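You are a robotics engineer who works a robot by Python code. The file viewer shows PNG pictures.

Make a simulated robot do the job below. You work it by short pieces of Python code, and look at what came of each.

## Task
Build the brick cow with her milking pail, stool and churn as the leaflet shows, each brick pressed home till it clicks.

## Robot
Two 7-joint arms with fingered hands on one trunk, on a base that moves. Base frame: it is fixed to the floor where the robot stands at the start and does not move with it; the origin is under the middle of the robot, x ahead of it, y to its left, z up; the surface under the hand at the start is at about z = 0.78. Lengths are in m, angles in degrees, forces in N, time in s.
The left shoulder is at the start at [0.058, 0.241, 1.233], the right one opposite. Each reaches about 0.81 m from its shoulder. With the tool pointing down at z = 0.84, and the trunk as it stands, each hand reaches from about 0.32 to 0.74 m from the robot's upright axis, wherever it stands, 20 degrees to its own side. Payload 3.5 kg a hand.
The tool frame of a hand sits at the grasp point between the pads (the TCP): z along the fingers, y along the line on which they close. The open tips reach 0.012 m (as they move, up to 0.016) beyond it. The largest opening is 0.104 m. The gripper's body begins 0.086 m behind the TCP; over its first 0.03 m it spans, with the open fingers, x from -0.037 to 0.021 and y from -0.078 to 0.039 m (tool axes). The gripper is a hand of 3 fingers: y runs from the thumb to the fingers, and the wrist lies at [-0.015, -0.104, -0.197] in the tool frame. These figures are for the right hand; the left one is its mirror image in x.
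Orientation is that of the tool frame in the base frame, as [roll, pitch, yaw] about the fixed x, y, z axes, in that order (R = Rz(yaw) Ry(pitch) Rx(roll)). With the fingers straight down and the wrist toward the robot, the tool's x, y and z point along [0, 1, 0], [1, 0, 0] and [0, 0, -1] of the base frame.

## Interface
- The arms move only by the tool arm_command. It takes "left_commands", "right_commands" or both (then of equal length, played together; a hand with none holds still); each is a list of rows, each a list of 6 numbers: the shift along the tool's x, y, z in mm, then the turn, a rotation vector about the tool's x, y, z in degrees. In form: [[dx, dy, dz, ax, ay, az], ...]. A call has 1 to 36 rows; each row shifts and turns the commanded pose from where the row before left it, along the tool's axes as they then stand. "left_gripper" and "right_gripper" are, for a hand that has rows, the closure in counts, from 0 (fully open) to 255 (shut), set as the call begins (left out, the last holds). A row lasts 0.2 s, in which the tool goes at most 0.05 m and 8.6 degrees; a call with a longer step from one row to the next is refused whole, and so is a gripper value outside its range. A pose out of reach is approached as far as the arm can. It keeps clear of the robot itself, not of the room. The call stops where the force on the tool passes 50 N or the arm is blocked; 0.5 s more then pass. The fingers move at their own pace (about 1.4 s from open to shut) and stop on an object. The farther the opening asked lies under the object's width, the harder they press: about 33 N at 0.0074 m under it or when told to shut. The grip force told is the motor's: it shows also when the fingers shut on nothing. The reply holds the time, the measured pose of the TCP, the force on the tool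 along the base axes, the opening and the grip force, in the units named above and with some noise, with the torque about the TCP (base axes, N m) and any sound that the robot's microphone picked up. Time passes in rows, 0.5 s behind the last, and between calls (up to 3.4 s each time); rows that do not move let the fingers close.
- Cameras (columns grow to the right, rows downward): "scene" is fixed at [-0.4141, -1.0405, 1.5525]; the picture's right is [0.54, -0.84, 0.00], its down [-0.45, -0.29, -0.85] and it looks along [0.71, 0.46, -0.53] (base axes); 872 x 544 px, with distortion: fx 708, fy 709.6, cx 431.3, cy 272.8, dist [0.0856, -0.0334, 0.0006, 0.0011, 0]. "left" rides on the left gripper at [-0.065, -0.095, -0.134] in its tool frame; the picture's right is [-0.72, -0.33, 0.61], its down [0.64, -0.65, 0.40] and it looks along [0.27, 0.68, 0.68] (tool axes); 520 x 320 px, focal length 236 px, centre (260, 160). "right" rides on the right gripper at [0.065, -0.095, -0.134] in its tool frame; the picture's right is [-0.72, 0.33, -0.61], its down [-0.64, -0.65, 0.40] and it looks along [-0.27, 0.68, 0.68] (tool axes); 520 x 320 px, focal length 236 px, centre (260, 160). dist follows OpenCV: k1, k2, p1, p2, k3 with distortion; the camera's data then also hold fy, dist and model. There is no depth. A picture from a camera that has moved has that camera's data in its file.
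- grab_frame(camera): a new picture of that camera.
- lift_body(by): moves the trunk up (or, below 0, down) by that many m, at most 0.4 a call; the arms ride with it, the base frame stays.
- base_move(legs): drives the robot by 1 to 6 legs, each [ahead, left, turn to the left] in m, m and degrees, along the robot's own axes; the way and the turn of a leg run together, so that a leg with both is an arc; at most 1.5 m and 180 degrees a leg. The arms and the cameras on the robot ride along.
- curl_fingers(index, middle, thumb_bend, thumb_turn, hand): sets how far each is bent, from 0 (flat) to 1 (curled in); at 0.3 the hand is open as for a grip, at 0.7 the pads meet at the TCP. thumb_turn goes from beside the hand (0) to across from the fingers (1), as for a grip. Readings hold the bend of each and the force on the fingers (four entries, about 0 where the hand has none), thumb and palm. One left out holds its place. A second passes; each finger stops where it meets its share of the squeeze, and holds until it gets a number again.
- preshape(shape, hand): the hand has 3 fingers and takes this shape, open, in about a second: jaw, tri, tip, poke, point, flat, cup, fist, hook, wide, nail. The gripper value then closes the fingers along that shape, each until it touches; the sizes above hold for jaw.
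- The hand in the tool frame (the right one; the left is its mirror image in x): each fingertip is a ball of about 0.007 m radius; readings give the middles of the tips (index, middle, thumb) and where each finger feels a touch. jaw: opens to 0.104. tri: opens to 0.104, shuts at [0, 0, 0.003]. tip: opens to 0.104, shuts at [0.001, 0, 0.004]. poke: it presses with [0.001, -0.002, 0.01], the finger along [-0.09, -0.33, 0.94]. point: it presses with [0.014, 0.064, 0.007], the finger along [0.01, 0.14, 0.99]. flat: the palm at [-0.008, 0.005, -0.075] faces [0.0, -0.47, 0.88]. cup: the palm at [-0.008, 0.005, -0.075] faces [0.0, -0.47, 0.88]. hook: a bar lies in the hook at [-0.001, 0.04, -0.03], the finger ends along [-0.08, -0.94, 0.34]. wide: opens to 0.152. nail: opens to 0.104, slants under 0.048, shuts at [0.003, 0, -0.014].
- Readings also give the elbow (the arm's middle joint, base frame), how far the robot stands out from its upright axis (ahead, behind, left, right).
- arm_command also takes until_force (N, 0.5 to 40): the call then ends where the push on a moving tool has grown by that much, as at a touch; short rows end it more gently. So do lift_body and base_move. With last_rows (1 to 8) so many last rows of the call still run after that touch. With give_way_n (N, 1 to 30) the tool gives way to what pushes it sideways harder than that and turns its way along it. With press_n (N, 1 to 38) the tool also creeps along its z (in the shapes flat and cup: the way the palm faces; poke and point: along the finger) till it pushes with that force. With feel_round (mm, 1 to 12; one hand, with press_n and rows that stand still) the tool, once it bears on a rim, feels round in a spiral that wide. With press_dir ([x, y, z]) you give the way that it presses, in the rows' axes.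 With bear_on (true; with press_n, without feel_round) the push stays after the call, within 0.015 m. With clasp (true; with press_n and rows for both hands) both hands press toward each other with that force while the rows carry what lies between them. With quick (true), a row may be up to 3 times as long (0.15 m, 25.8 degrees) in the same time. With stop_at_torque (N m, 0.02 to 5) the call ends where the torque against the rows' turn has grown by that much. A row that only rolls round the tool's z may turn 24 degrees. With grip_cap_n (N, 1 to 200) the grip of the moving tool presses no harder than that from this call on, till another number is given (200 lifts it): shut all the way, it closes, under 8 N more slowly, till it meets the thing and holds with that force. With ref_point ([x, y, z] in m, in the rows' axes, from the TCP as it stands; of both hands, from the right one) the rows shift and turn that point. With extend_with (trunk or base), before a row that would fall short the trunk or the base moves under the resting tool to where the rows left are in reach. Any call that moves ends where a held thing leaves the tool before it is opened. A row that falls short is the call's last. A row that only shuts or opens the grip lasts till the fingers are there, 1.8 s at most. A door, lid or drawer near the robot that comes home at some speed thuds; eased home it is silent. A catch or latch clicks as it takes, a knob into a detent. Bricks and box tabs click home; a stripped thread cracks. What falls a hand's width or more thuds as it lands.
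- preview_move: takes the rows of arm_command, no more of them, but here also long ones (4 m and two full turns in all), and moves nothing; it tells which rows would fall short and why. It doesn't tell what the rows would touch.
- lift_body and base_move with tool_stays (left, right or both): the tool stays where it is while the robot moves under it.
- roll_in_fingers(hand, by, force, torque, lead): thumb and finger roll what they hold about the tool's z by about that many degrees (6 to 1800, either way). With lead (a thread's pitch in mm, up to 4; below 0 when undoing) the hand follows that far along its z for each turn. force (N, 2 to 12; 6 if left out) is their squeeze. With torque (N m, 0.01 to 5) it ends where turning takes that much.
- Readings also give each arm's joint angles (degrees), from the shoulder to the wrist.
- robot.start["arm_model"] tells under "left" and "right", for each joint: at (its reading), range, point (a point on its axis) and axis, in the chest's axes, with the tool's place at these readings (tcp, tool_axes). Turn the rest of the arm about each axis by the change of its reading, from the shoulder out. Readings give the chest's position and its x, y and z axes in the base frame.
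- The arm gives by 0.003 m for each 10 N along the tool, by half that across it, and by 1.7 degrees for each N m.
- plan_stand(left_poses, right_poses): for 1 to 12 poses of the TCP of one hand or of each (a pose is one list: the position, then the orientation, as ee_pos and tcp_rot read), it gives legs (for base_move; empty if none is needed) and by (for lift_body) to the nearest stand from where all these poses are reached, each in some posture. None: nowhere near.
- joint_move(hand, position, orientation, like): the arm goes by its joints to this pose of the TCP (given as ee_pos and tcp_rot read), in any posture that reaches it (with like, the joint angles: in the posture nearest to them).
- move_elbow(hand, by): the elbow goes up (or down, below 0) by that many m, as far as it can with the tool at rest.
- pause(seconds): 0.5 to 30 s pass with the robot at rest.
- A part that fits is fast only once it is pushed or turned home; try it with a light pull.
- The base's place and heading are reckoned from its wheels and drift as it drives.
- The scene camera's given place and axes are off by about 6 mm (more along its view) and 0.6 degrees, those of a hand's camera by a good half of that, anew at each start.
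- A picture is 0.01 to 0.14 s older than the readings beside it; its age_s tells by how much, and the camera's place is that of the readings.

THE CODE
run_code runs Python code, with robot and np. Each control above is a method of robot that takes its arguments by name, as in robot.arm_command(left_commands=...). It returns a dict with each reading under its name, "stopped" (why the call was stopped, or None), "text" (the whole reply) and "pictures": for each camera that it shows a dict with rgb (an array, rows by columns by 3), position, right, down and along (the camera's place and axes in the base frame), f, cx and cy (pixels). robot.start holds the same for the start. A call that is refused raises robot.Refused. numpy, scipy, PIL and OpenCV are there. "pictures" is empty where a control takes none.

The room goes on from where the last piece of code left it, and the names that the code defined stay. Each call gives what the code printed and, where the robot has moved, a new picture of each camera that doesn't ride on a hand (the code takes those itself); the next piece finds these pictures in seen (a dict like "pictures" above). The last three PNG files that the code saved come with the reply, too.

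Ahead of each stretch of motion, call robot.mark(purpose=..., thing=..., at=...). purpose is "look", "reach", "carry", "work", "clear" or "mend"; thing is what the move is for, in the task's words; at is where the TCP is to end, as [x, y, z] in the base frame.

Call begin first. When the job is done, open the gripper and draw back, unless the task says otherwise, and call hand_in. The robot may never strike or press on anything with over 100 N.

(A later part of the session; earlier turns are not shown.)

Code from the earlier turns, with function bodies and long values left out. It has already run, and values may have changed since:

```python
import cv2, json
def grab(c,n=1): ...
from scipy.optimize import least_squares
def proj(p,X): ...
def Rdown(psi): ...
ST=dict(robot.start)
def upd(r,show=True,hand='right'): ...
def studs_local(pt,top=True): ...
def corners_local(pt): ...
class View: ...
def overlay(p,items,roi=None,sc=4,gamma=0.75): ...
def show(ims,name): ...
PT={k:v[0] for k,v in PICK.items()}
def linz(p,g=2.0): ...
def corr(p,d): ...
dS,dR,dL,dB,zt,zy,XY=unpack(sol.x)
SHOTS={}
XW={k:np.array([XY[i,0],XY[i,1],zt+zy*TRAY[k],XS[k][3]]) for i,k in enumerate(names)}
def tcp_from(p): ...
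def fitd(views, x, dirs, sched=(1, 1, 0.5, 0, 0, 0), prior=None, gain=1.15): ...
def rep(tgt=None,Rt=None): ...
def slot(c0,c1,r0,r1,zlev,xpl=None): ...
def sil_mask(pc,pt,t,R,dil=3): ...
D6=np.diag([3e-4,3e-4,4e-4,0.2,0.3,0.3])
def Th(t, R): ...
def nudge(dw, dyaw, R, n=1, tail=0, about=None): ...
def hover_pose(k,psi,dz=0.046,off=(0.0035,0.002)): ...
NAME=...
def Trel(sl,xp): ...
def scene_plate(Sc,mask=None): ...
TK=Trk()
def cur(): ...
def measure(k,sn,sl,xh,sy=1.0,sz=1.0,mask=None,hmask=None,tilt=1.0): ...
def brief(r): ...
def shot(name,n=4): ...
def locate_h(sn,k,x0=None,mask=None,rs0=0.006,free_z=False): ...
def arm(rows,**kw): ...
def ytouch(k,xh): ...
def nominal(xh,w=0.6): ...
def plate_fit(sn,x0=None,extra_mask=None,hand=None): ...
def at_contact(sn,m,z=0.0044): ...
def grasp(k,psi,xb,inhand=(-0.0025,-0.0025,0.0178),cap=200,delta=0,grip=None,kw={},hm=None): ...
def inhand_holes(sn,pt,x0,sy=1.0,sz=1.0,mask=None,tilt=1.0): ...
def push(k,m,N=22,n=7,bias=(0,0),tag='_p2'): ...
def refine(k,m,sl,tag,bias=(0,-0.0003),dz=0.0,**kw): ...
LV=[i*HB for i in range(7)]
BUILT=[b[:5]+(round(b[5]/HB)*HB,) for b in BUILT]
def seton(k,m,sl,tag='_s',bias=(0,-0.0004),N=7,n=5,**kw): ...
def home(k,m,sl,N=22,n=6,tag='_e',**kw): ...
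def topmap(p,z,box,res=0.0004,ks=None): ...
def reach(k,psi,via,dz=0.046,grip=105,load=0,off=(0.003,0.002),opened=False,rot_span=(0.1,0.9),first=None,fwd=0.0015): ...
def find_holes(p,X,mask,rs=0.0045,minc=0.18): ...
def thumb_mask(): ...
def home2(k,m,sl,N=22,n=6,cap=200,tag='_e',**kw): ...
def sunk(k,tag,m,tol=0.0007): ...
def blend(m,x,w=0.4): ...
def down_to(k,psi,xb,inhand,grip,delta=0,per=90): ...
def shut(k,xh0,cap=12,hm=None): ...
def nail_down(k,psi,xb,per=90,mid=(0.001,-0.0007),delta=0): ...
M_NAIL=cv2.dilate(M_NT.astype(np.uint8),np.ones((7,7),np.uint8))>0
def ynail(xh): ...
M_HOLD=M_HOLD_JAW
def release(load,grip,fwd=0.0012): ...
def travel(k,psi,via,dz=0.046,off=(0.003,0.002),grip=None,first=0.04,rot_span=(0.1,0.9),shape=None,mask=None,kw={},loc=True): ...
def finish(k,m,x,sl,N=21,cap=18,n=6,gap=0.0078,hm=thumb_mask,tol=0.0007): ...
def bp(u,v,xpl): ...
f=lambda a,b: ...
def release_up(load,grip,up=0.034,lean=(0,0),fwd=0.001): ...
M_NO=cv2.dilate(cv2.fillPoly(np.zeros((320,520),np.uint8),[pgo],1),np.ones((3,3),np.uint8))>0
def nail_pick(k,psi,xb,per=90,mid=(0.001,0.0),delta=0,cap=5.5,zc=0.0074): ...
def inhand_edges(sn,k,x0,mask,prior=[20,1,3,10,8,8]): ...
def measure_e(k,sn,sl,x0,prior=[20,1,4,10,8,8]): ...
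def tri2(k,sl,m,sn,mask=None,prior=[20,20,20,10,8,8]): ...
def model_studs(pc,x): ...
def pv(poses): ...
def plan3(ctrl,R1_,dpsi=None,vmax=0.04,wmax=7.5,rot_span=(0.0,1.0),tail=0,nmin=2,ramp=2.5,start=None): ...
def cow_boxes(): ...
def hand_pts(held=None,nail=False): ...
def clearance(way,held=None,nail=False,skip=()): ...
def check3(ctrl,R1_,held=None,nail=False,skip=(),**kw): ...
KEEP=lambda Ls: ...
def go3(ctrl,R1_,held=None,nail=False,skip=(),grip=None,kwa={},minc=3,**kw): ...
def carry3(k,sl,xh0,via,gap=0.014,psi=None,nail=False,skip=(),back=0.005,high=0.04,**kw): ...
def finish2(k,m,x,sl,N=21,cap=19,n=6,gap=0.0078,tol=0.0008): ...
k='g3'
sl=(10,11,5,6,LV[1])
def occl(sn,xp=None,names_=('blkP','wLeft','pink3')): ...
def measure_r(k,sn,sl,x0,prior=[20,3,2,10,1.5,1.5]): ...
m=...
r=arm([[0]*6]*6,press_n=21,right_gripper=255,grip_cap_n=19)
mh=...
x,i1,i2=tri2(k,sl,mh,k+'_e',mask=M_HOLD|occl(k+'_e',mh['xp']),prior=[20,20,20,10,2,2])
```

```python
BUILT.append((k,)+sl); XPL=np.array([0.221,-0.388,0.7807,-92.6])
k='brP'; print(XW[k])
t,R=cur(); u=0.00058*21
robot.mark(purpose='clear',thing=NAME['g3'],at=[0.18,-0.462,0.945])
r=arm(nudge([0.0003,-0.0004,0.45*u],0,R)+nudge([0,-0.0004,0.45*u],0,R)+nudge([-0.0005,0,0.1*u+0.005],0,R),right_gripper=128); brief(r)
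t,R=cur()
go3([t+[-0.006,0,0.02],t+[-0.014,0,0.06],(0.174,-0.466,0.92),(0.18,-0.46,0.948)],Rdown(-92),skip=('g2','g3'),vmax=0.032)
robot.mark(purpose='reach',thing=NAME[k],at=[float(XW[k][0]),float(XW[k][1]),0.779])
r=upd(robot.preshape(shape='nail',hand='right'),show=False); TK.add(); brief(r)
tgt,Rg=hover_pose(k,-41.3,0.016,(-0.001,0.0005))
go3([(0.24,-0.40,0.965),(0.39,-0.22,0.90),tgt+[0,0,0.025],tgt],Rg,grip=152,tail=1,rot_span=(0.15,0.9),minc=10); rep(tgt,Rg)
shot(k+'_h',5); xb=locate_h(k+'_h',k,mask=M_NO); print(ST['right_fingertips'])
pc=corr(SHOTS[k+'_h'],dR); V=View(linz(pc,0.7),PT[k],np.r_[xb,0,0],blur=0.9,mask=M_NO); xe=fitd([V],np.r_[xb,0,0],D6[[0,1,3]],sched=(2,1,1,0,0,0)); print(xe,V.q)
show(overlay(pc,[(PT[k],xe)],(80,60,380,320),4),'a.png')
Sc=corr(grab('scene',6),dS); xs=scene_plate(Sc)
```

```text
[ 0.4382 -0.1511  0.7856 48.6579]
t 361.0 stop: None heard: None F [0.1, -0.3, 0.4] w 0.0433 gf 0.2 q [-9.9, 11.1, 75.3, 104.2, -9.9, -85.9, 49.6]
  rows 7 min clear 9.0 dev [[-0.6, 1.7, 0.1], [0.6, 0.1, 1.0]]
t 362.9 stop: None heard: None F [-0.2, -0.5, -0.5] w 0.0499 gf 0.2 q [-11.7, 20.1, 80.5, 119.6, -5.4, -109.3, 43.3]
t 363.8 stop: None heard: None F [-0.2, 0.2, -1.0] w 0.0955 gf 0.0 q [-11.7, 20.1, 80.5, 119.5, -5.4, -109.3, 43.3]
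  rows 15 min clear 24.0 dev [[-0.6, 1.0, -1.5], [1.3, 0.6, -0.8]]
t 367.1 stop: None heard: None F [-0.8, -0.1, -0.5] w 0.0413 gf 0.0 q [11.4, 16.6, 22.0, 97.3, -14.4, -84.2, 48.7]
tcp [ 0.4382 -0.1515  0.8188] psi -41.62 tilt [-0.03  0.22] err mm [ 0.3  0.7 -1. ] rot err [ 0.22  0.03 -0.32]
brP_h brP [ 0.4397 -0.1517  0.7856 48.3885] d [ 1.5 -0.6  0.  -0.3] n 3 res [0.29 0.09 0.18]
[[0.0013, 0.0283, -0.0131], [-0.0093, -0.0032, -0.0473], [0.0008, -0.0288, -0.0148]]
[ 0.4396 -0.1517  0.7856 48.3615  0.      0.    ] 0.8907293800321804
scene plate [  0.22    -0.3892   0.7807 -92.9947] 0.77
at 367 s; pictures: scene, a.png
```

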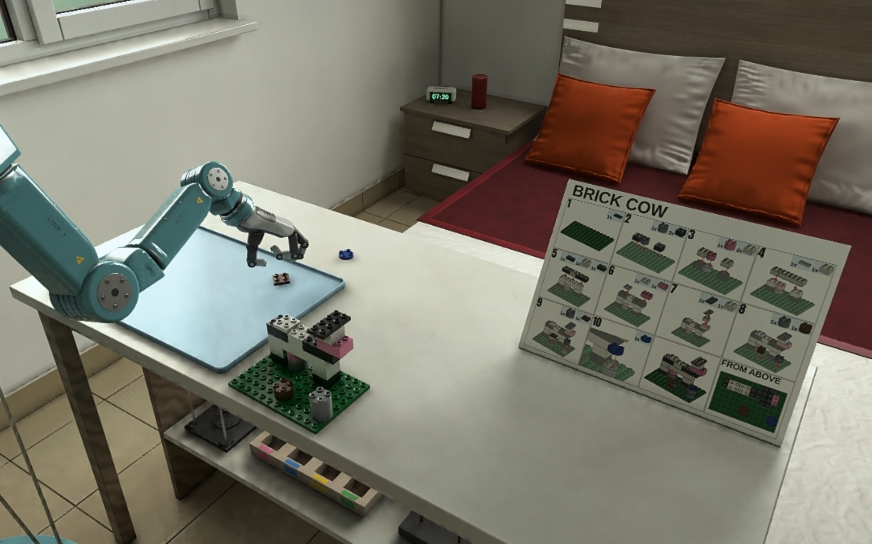

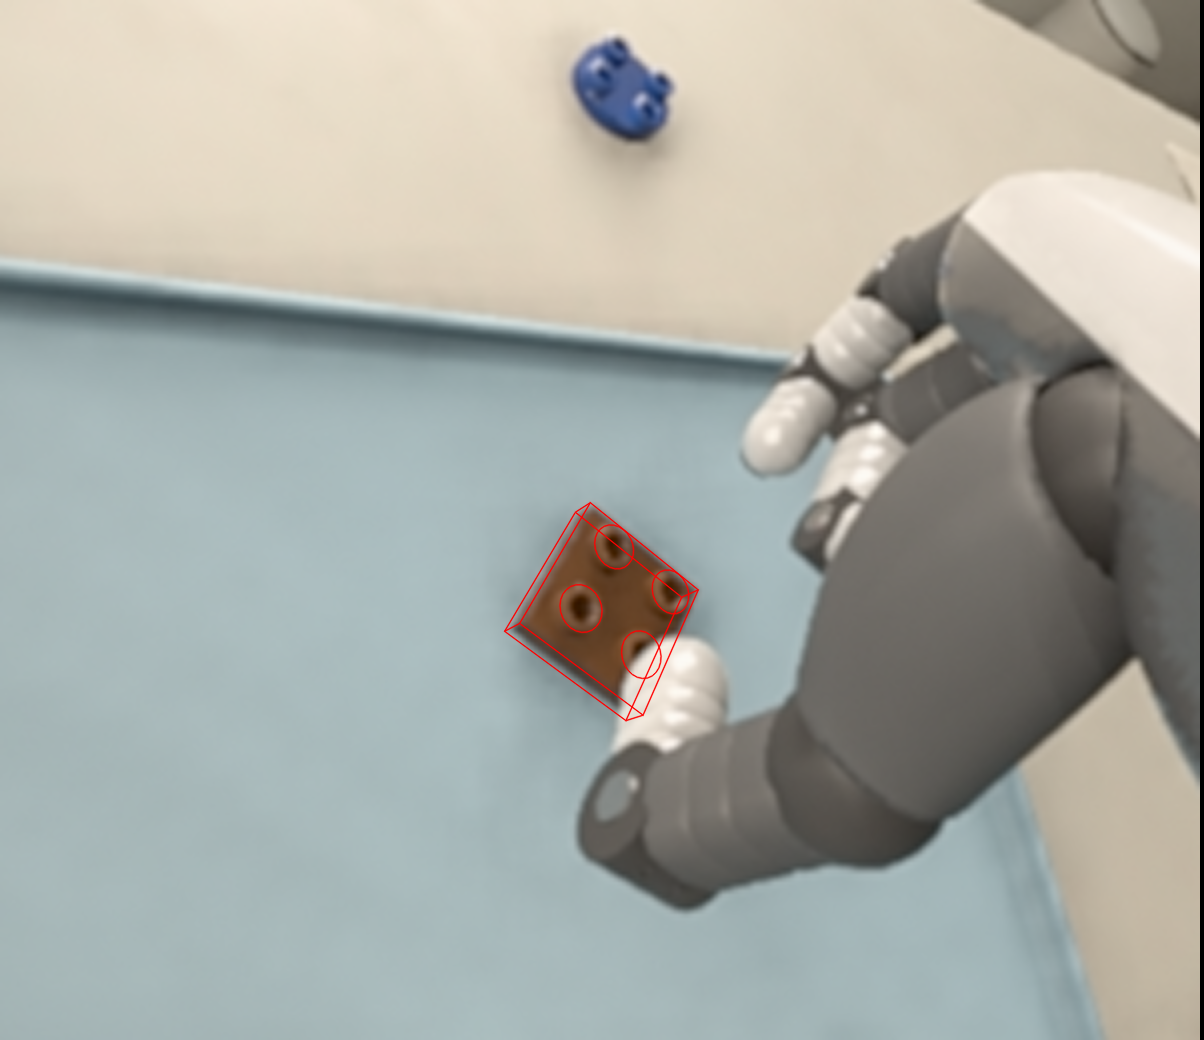

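```python
XW['blue']=np.array(XW['blue']); x0=np.r_[XW['blue'],0,0]
V=View(linz(pc,0.7),PT['blue'],x0,blur=0.9); xbl=fitd([V],x0,D6[[0,1,3]],sched=(3,2,2,1,1,0,0,0)); print('blue',xbl,V.q)
xb=xe[:4]; r=nail_pick(k,-41.5,xb,mid=(0.001,-0.0003))
xh=inhand_edges(k+'_n2',k,ynail([0.001,-0.003,-0.007,0,0,0]),M_NAIL,prior=[20,5,1.5,10,1,1])
t,R=tcp_from(SHOTS[k+'_n2']); i0=overlay(corr(SHOTS[k+'_n2'],dR),[(PT[k],Th(t,R)(xh))],(140,110,330,300),5,gamma=0.7)
sl=(5,6,5,6,LV[1])
if r['right_gripper_force']>3:
    robot.mark(purpose='carry',thing=NAME[k],at=[float(v) for v in slot(*sl)+[0,0,-0.006]])
    r=arm([[0,0,-4,0,0,0],[0,0,-8,0,0,0],[0,0,-8,0,0,0]]); brief(r); print('  tips',r['right_fingertips']); rep()
    shot(k+'_n3',6); x0=ynail(xh); x0[2]+=0.0015; x0[5]=-4; x0[0]+=0.001
    xh=inhand_edges(k+'_n3',k,x0,M_NAIL)
    t,R=tcp_from(SHOTS[k+'_n3']); show([i0,overlay(corr(SHOTS[k+'_n3'],dR),[(PT[k],Th(t,R)(xh))],(140,110,330,300),5,gamma=0.7)],'a.png')
else: show(i0,'a.png')
```

```text
blue [ 0.5906 -0.1936  0.7803 58.3722  0.      0.    ] 0.8965632696836905
  rows 6 dev [[-0.1, -1.6, 1.1], [0.3, -1.4, 1.2]]
t 368.8 stop: None heard: None F [-0.4, 0.0, 3.6] w 0.0411 gf 0.0 q [10.6, 15.5, 21.8, 90.5, -15.6, -76.6, 51.2]
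  touch [[4.9, 24.0, -6.0], None, None] ff [2.5, 0.0, 0.0, 0.0, 0.3, 0.1]
tcp [ 0.4392 -0.1534  0.7788] psi -41.62 tilt [0.06 0.13] err mm [ 0.1 -0.8  0.6] rot err [ 0.13 -0.06  0.02]
t 370.3 stop: None heard: None F [-0.3, 0.4, 3.4] w 0.0269 gf 5.8 q [10.8, 15.6, 21.6, 90.3, -15.8, -77.0, 51.2]
  touch [[1.5, 14.1, -11.0], None, [-0.3, -17.5, -10.4]] ff [6.5, 0.0, 0.1, 0.0, 6.4, 0.1]
tcp [ 0.4394 -0.1532  0.7787] psi -41.53 tilt [-0.14 -0.13]
  tips [[0.0017, 0.0197, -0.0138], [-0.0095, -0.0039, -0.0525], [0.0013, -0.0217, -0.0149]]
brP_n2 edges [ 2.1 -0.3 -6.2  0.5 -0.3  0.7] 0.84
t 371.3 stop: None heard: None F [0.3, 0.6, 1.0] w 0.0257 gf 5.5 q [10.9, 15.9, 22.1, 93.7, -15.2, -80.3, 49.6]
  touch [[-0.3, 14.8, -10.4], None, [0.4, -17.0, -8.7]] ff [5.7, 0.0, 0.1, 0.1, 5.6, 0.0]
  tips [[0.0014, 0.0202, -0.0122], [-0.0083, -0.0029, -0.0581], [0.0013, -0.0217, -0.0149]]
tcp [ 0.4379 -0.1541  0.797 ] psi -41.54 tilt [-0.26 -0.08]
brP_n3 edges [ 3.5 -0.5 -4.6 -0.2 -0.9 -4.1] 0.9
at 371 s; pictures: scene, a.png
```

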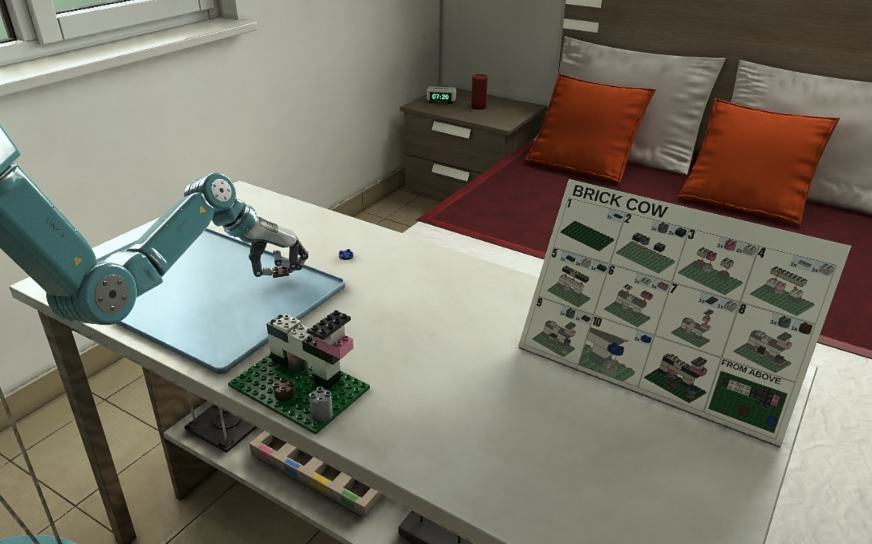

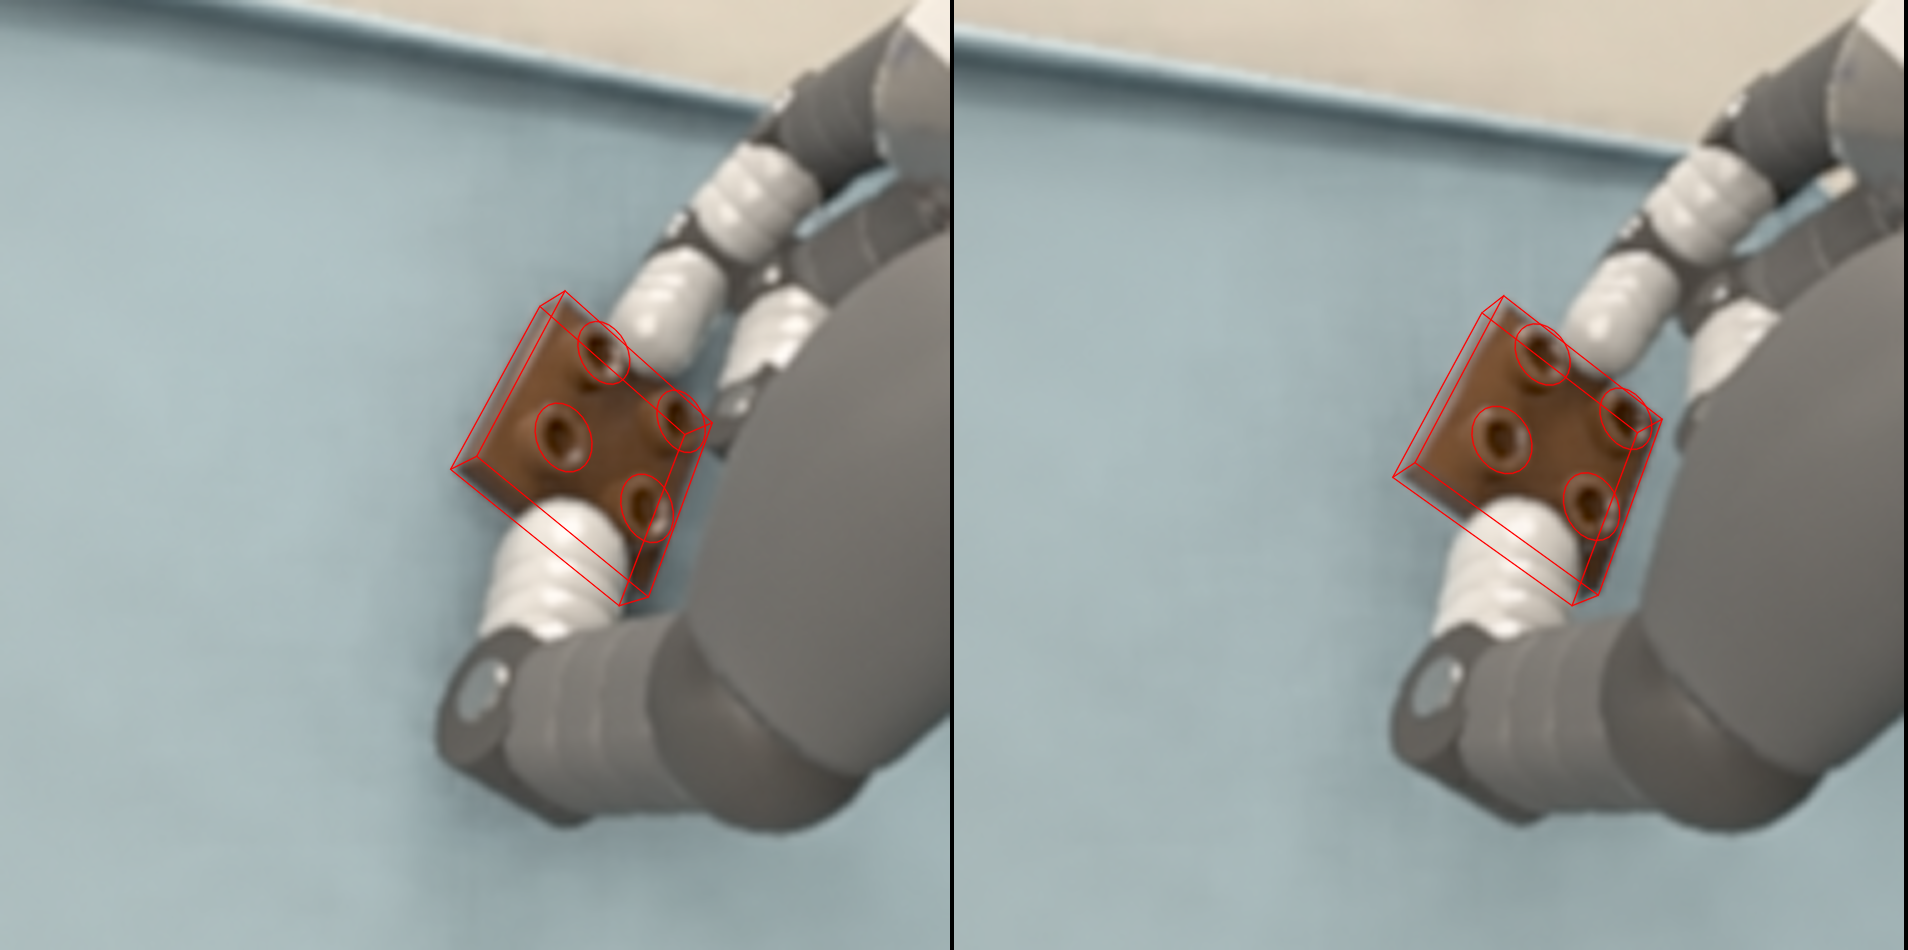

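```python
XW['blue']=xbl[:4]
x0=np.array([0.0018,-0.0006,-0.0045,-0.3,0,0])
carry3(k,sl,x0,[(0.38,-0.215,0.875),(0.26,-0.305,0.915),(0.178,-0.368,0.895)],gap=0.0145,nail=True,skip=('brR',),back=0.006,high=0.035,rot_span=(0.1,0.7),minc=6)
x0=ynail(xh); x0[2]+=0.001; x0[5]-=5; x0[0]+=0.0005
m=measure_e(k,k+'_p0',sl,x0); x,i1,i2=tri2(k,sl,m,k+'_p0'); show([m['im'],i1],'a.png')
```

```text
rows 15 min clear 7.0 dev [[-1.0, 0.4, -2.2], [-0.7, -0.4, -0.7]]
t 374.4 stop: None heard: None F [-0.1, 0.3, 0.0] w 0.0257 gf 5.6 q [-11.1, 2.3, 64.1, 115.4, -16.1, -91.5, 59.5]
  touch [[-0.1, 14.8, -8.9], None, [-0.7, -15.8, -7.9]] ff [5.2, 0.0, 0.0, 0.0, 5.1, 0.1]
tcp [ 0.1865 -0.3871  0.8136] psi -92.77 tilt [0.05 0.06] err mm [-0.7 -0.  -1.2] rot err [ 0.06 -0.05  0.13]
brP_p0 edges [ 5.  -0.5 -4.2 -0.6 -0.6 -8.6] 0.63
brP_p0 plate [  0.2204  -0.3883   0.7807 -92.7947  -0.0384  -0.0892] n 42 (on bricks 19, res 0.27) med px 0.3 out 1
brick-slot mm [ 0.8 -0.1 13.1] yaw 0.6 normal [8.5 0.1] slot in hand [ 1.9 -0.4  8.8]
scene plate [  0.2202  -0.3892   0.7807 -93.0125] 0.74
tri world d [ 2.5  2.1 15.7] yaw 1.0 normal [7.6 0.5] q 0.24 0.65
at 374 s; pictures: scene, a.png
```

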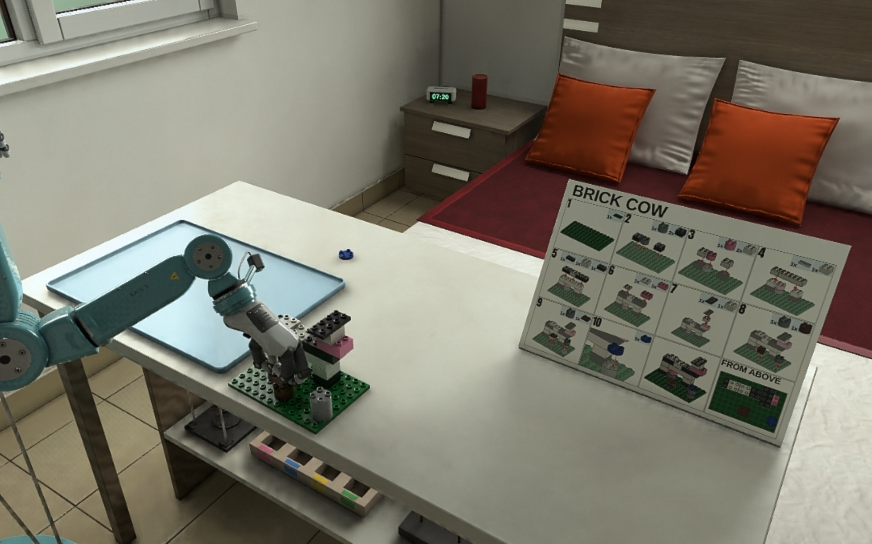

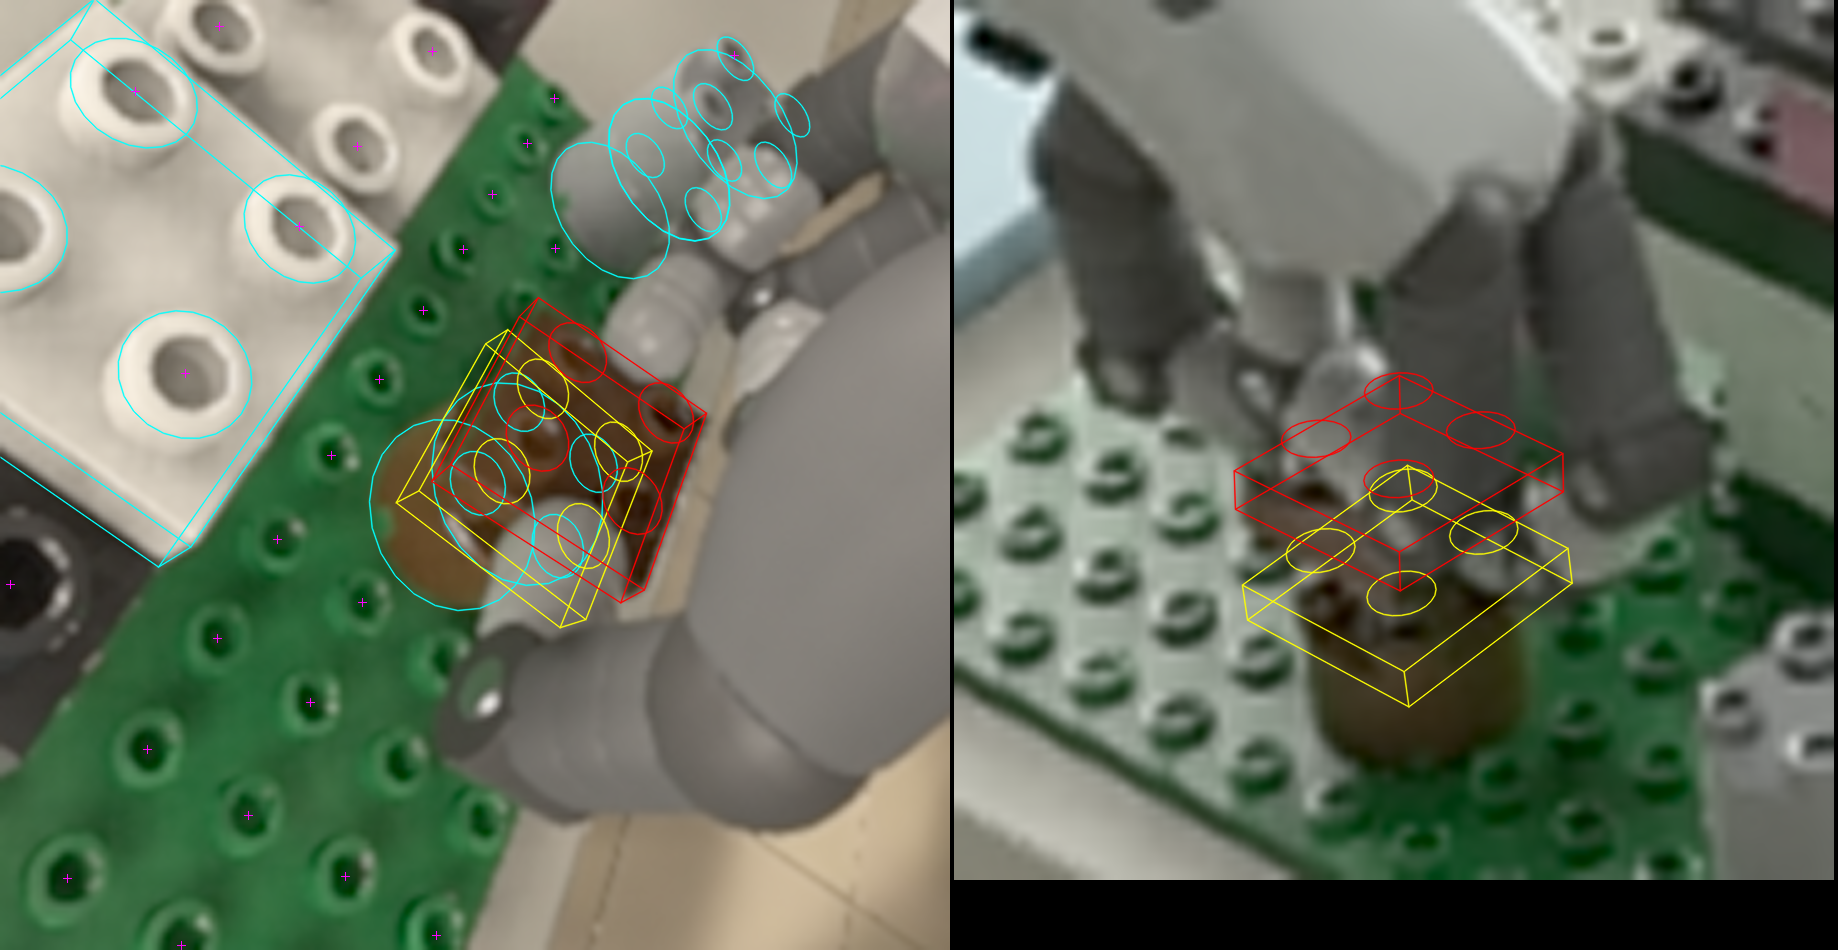

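```python
XPL=np.array([0.2206,-0.3883,0.7807,-92.75])
R=m['R']; robot.mark(purpose='work',thing=NAME[k],at=[float(v) for v in m['t']-m['d']])
r=arm(nudge([-0.0013,0.0002,-0.0036],-0.6,R,about=(0.001,0.0,-0.007))); brief(r); rep(); shot(k+'_p1',8)
m=measure_e(k,k+'_p1',sl,ynail(m['xh']))
mid=m['d']+0.0035*m['Rb'][:,2]; print('mid',(mid*1000).round(1))
pc=corr(SHOTS[k+'_p1'],dR); t,R=tcp_from(SHOTS[k+'_p1'])
show([overlay(pc,[(PT[k],Th(t,R)(m['xh']))],(210,155,300,245),10,gamma=0.42),overlay(pc,[],(210,155,300,245),10,gamma=0.42)],'a.png')
```

```text
t 374.9 stop: None heard: None F [0.5, 0.2, 0.6] w 0.0257 gf 5.4 q [-10.9, 2.1, 64.1, 114.9, -16.5, -91.1, 60.0]
  touch [[0.0, 15.0, -8.6], None, [-1.0, -16.6, -8.2]] ff [5.2, 0.0, 0.1, 0.0, 5.2, 0.0]
tcp [ 0.1861 -0.387   0.8106] psi -93.31 tilt [0.07 0.04]
brP_p1 edges [ 6.  -0.9 -5.4  0.9  2.6 -9.6] 0.66
brP_p1 plate [  0.2204  -0.3881   0.7805 -92.8142  -0.0886  -0.0883] n 41 (on bricks 19, res 0.28) med px 0.28 out 3
brick-slot mm [ 1.3  0.8 11.6] yaw -1.2 normal [ 9.4 -3.2] slot in hand [ 2.3 -0.7  5.9]
mid [ 1.8  0.6 15. ]
at 375 s; pictures: scene, a.png
```

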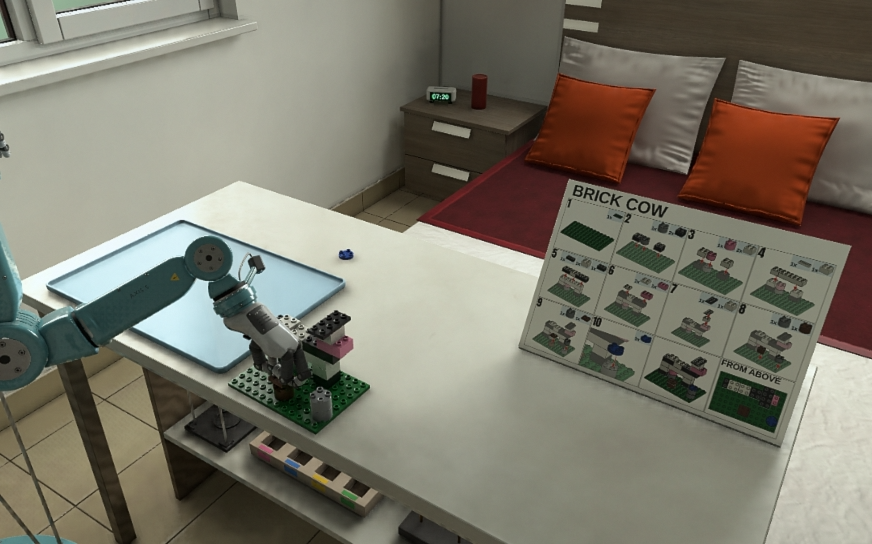

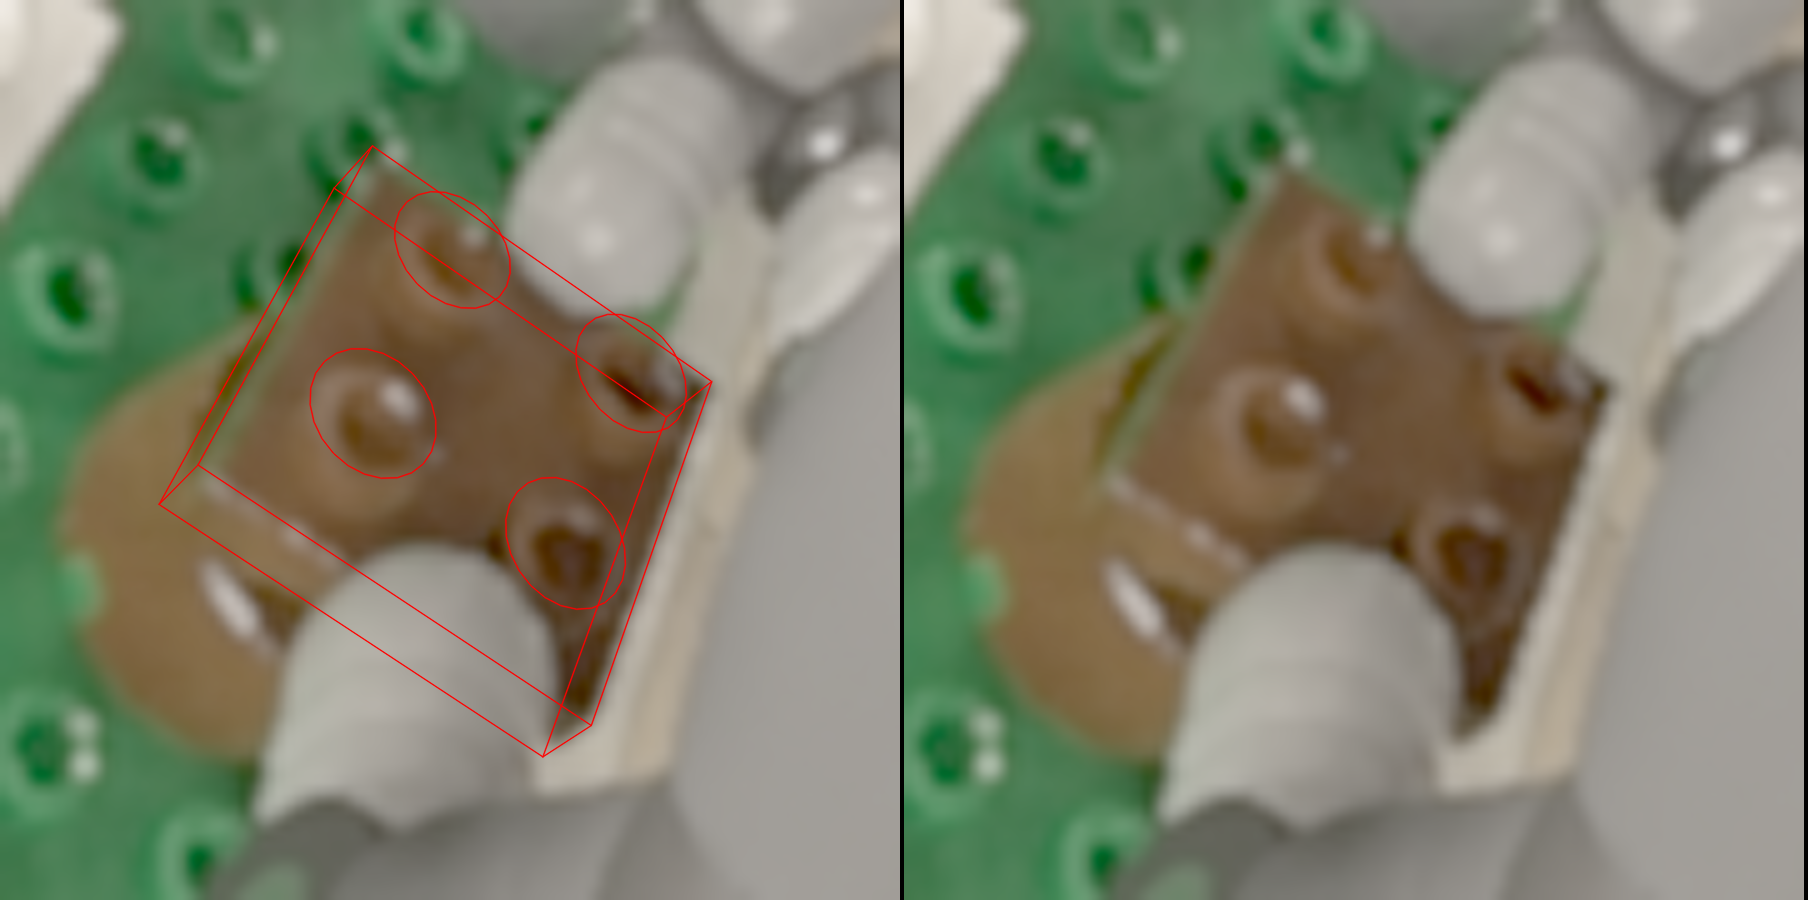

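```python
def pnp(sn,k,pts,x0,roi,sc,sy=0.4,sz=2.0,st=(4,8)):
    p=SHOTS[sn]; pc=corr(p,dR); t,R=tcp_from(p); f=Th(t,R); x0=np.array(x0,float)
    L=np.vstack([studs_local(PT[k]),corners_local(PT[k])[4:]]); U=(np.array(pts,float)+0.5)/sc-0.5+np.array(roi[:2])
    tb,Rb=f(x0); P0=proj(pc,L@Rb.T+tb); idx=[int(np.linalg.norm(P0-u,axis=1).argmin()) for u in U]; L=L[idx]
    def midp(y): tb,Rb=f(y); return R.T@(tb+0.0035*Rb[:,2]-t)
    m0=midp(x0)
    def rsd(y):
        tb,Rb=f(y); mp=midp(y); return np.r_[((proj(pc,L@Rb.T+tb)-U)/0.5).ravel(),(mp[1]-pnp.y)/(sy*1e-3),(mp[2]+0.0075)/(sz*1e-3),y[4]/st[0],(y[5]-x0[5])/st[1]]
    x=least_squares(rsd,x0,x_scale=[1e-3,1e-3,1e-3,1,1,1]).x
    print('pnp',(x*[1e3,1e3,1e3,1,1,1]).round(1),'mid in hand',(midp(x)*1000).round(1),'res px',(np.linalg.norm(rsd(x)[:-4].reshape(-1,2),axis=1)*0.5).round(1)); return x
def remeasure(m,sn,sl,x):
    t,R=tcp_from(SHOTS[sn]); tb,Rb=Th(t,R)(x); s=slot(*sl,m['xp']); m=dict(m,xh=x,d=tb-s,Rb=Rb,dy=(np.degrees(np.arctan2(Rb[1,0],Rb[0,0]))-m['xp'][3]+45)%90-45)
    m['mid']=m['d']+0.0035*Rb[:,2]; print('d',(m['d']*1000).round(1),'mid',(m['mid']*1000).round(1),'yaw',round(m['dy'],1),'normal',np.degrees(Rb[:2,2]).round(1)); return m
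pnp.y=-0.0007
xq=pnp(k+'_p1',k,[(386,168),(208,478),(708,385),(453,258),(372,418),(637,378),(571,550)],[0.005,-0.0005,-0.004,0,0,-9],(210,155),10)
m=remeasure(m,k+'_p1',sl,xq)
show([overlay(pc,[(PT[k],Th(t,R)(xq))],(210,155,300,245),10,gamma=0.42)],'a.png')
```

```text
pnp [  4.7   0.1  -3.7   1.    2.8 -11. ] mid in hand [ 2.5 -0.5 -7.4] res px [1.3 0.4 0.9 0.4 0.7 0.3 0.2]
d [-0.4  0.   9.9] mid [ 0.2 -0.2 13.4] yaw -1.2 normal [10.7 -3.5]
at 375 s; pictures: a.png
```

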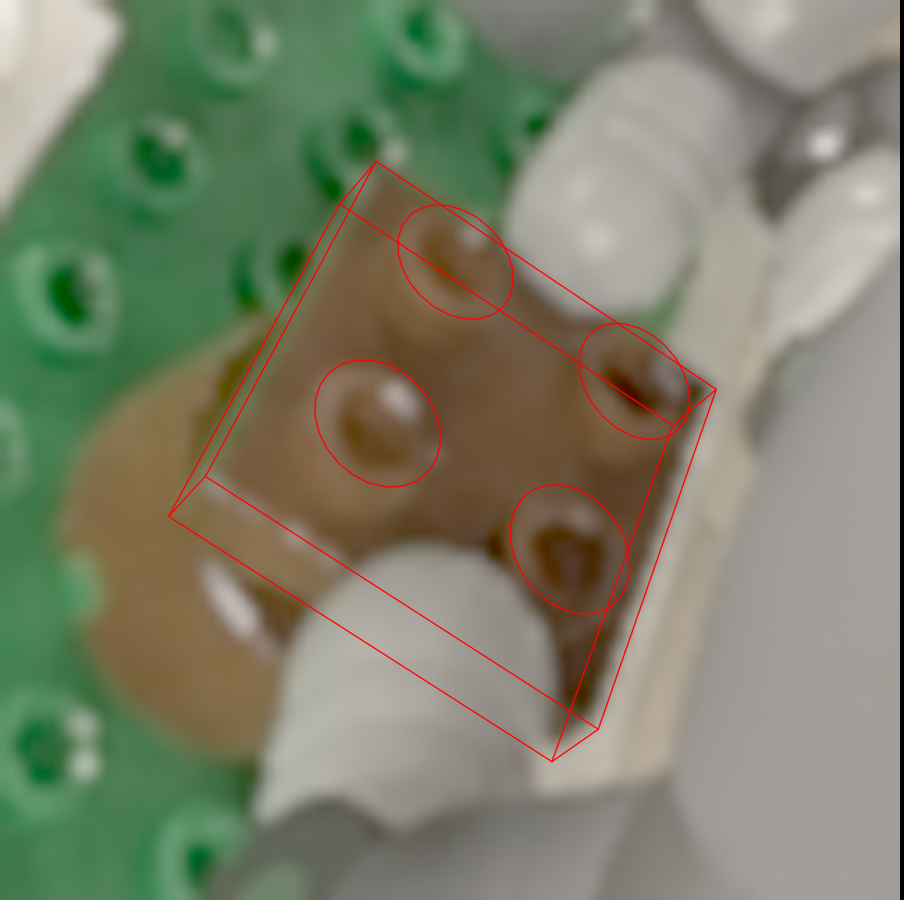

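```python
R=m['R']
r=arm(nudge([-0.0001,0.0004,-0.002],0.7,R,about=(0.002,0.0,-0.007))+[[0]*6]*6,press_n=6); brief(r); rep(); shot(k+'_s1',8)
x0=np.array([0.0025,-0.0008,-0.0055,0,0,-1])
m=measure_e(k,k+'_s1',sl,x0,prior=[20,1,3,10,3,3])
pc=corr(SHOTS[k+'_s1'],dR); t,R=tcp_from(SHOTS[k+'_s1']); f2=Trel(sl,m['xp'])
Sc=corr(grab('scene',8),dS); u,v=proj(Sc,slot(*sl))[0].astype(int)
show([overlay(pc,[(PT[k],f2(np.array([0,0,0.003,0,0,0])),(255,255,0))],(210,155,300,245),10,gamma=0.42),overlay(Sc,[],(u-35,v-40,u+35,v+30),13,gamma=0.5)],'a.png')
```

```text
t 376.5 stop: None heard: None F [-0.5, 1.1, 6.5] w 0.0265 gf 5.9 q [-11.0, 1.5, 63.8, 113.8, -16.7, -89.2, 60.3]
  touch [[0.2, 15.6, -10.1], None, [0.0, -16.7, -9.2]] ff [8.1, 0.1, 0.0, 0.1, 8.9, 0.0]
tcp [ 0.1861 -0.3869  0.8038] psi -92.75 tilt [ 0.25 -0.17]
brP_s1 edges [ 2.4 -0.7 -5.7 -0.6 -1.2  1.9] 0.79
brP_s1 plate [  0.2204  -0.3886   0.7814 -92.8084  -0.0843  -0.1291] n 40 (on bricks 17, res 0.18) med px 0.24 out 1
brick-slot mm [0.5 0.4 4. ] yaw 0.7 normal [-2.1  1.4] slot in hand [ 2.4  0.  -1.7]
at 377 s; pictures: scene, a.png
```

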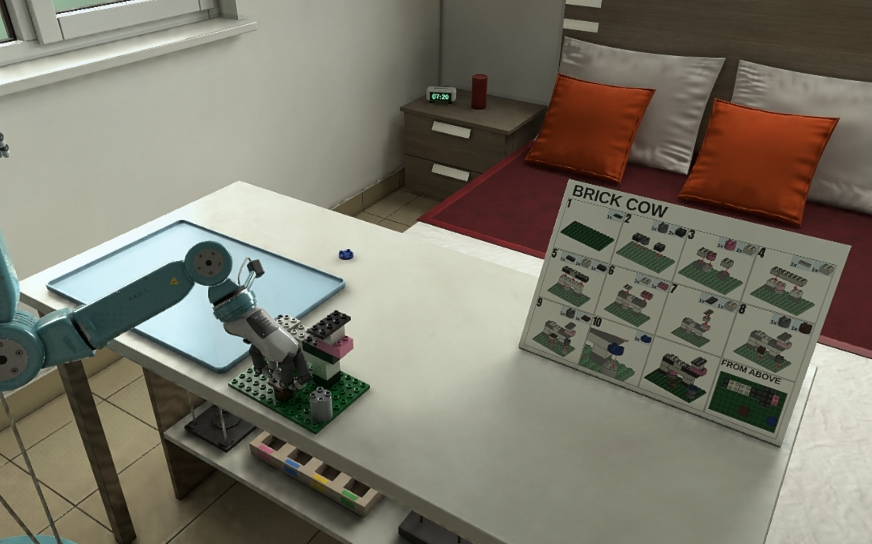

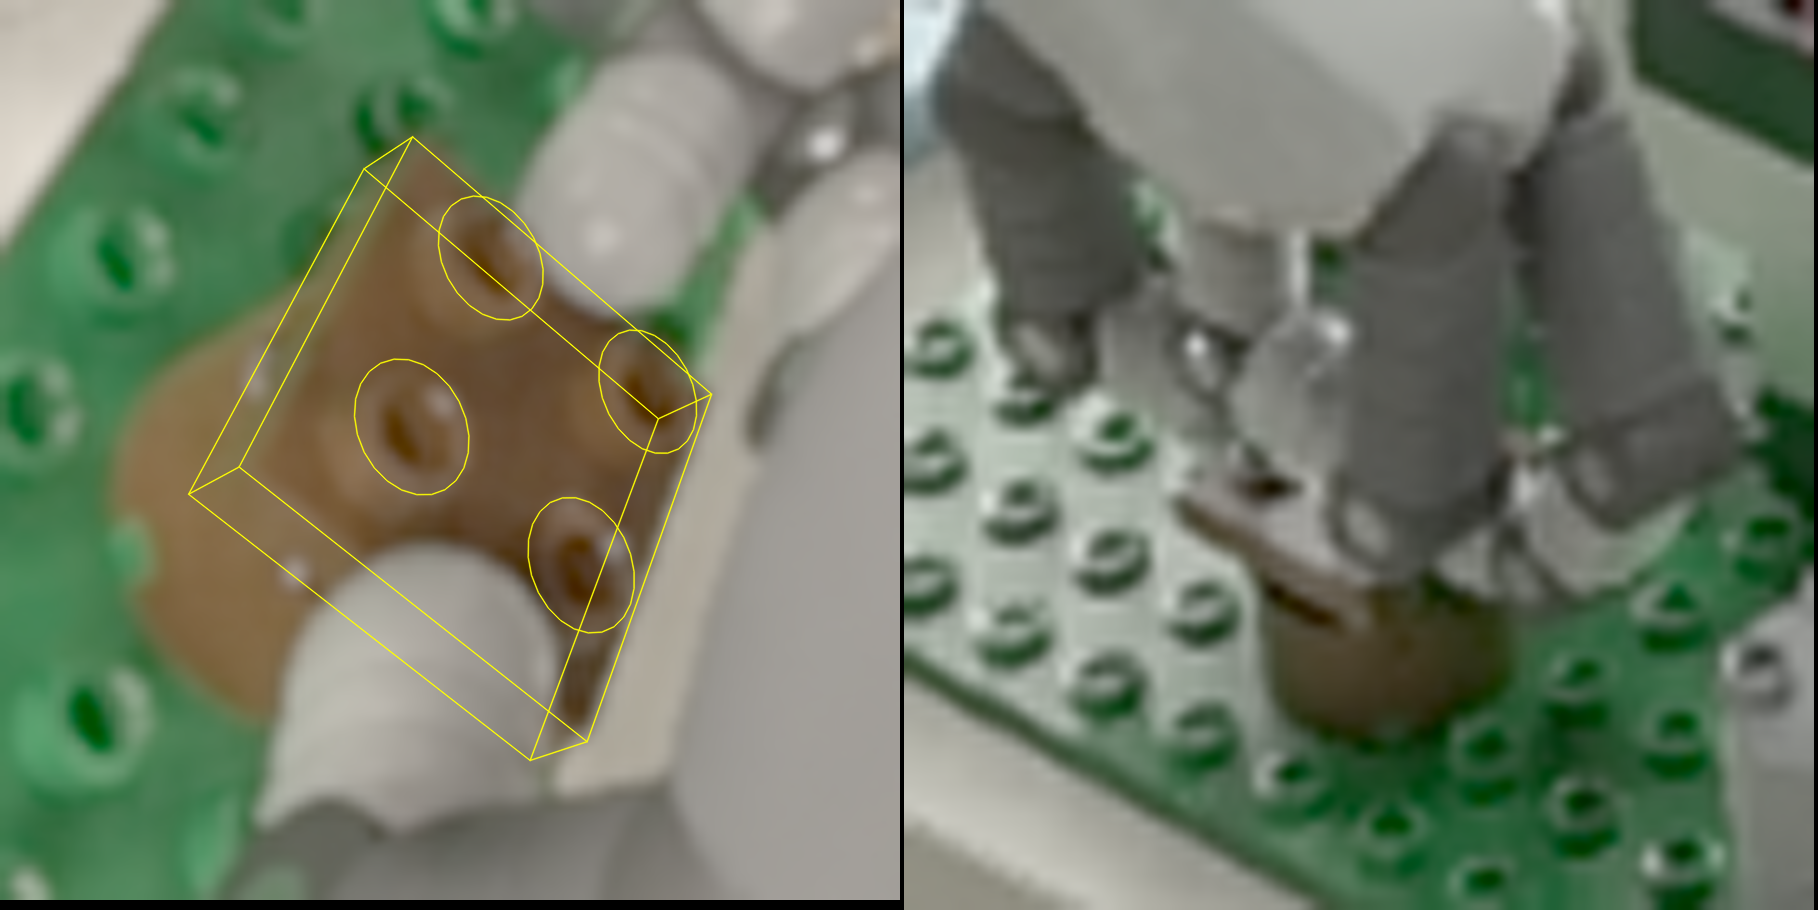

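```python
r=arm([[0]*6]*6,press_n=20,right_gripper=255,grip_cap_n=15); brief(r); print(r.get('right_mean force')); rep(); shot(k+'_e',6)
pc=corr(SHOTS[k+'_e'],dR); xp=plate_fit(k+'_e',hand=M_NAIL,extra_mask=sil_mask(pc,PT[k],*Trel(sl,m['xp'])(np.zeros(6)))); f2=Trel(sl,xp)
Sc=corr(grab('scene',8),dS)
show([overlay(pc,[(PT[k],f2(np.zeros(6)),(255,255,0))],(210,150,305,245),10,gamma=0.42),overlay(Sc,[],(u-35,v-40,u+35,v+30),13,gamma=0.5)],'a.png')
```

```text
t 377.9 stop: None heard: None F [-3.1, 3.7, 17.9] w 0.027 gf 14.7 q [-10.8, 1.1, 63.6, 112.4, -17.1, -87.3, 60.9]
  touch [[1.1, 14.8, -11.9], None, [1.4, -15.7, -13.4]] ff [17.7, 0.0, 0.0, 0.0, 27.3, 0.0]
[-1.83, 1.66, 12.45]
tcp [ 0.1878 -0.386   0.7959] psi -92.65 tilt [ 0.45 -0.44]
brP_e plate [  0.2221  -0.3865   0.7808 -93.3696  -0.0654  -0.2386] n 35 (on bricks 15, res 0.17) med px 0.3 out 3
at 378 s; pictures: scene, a.png
```

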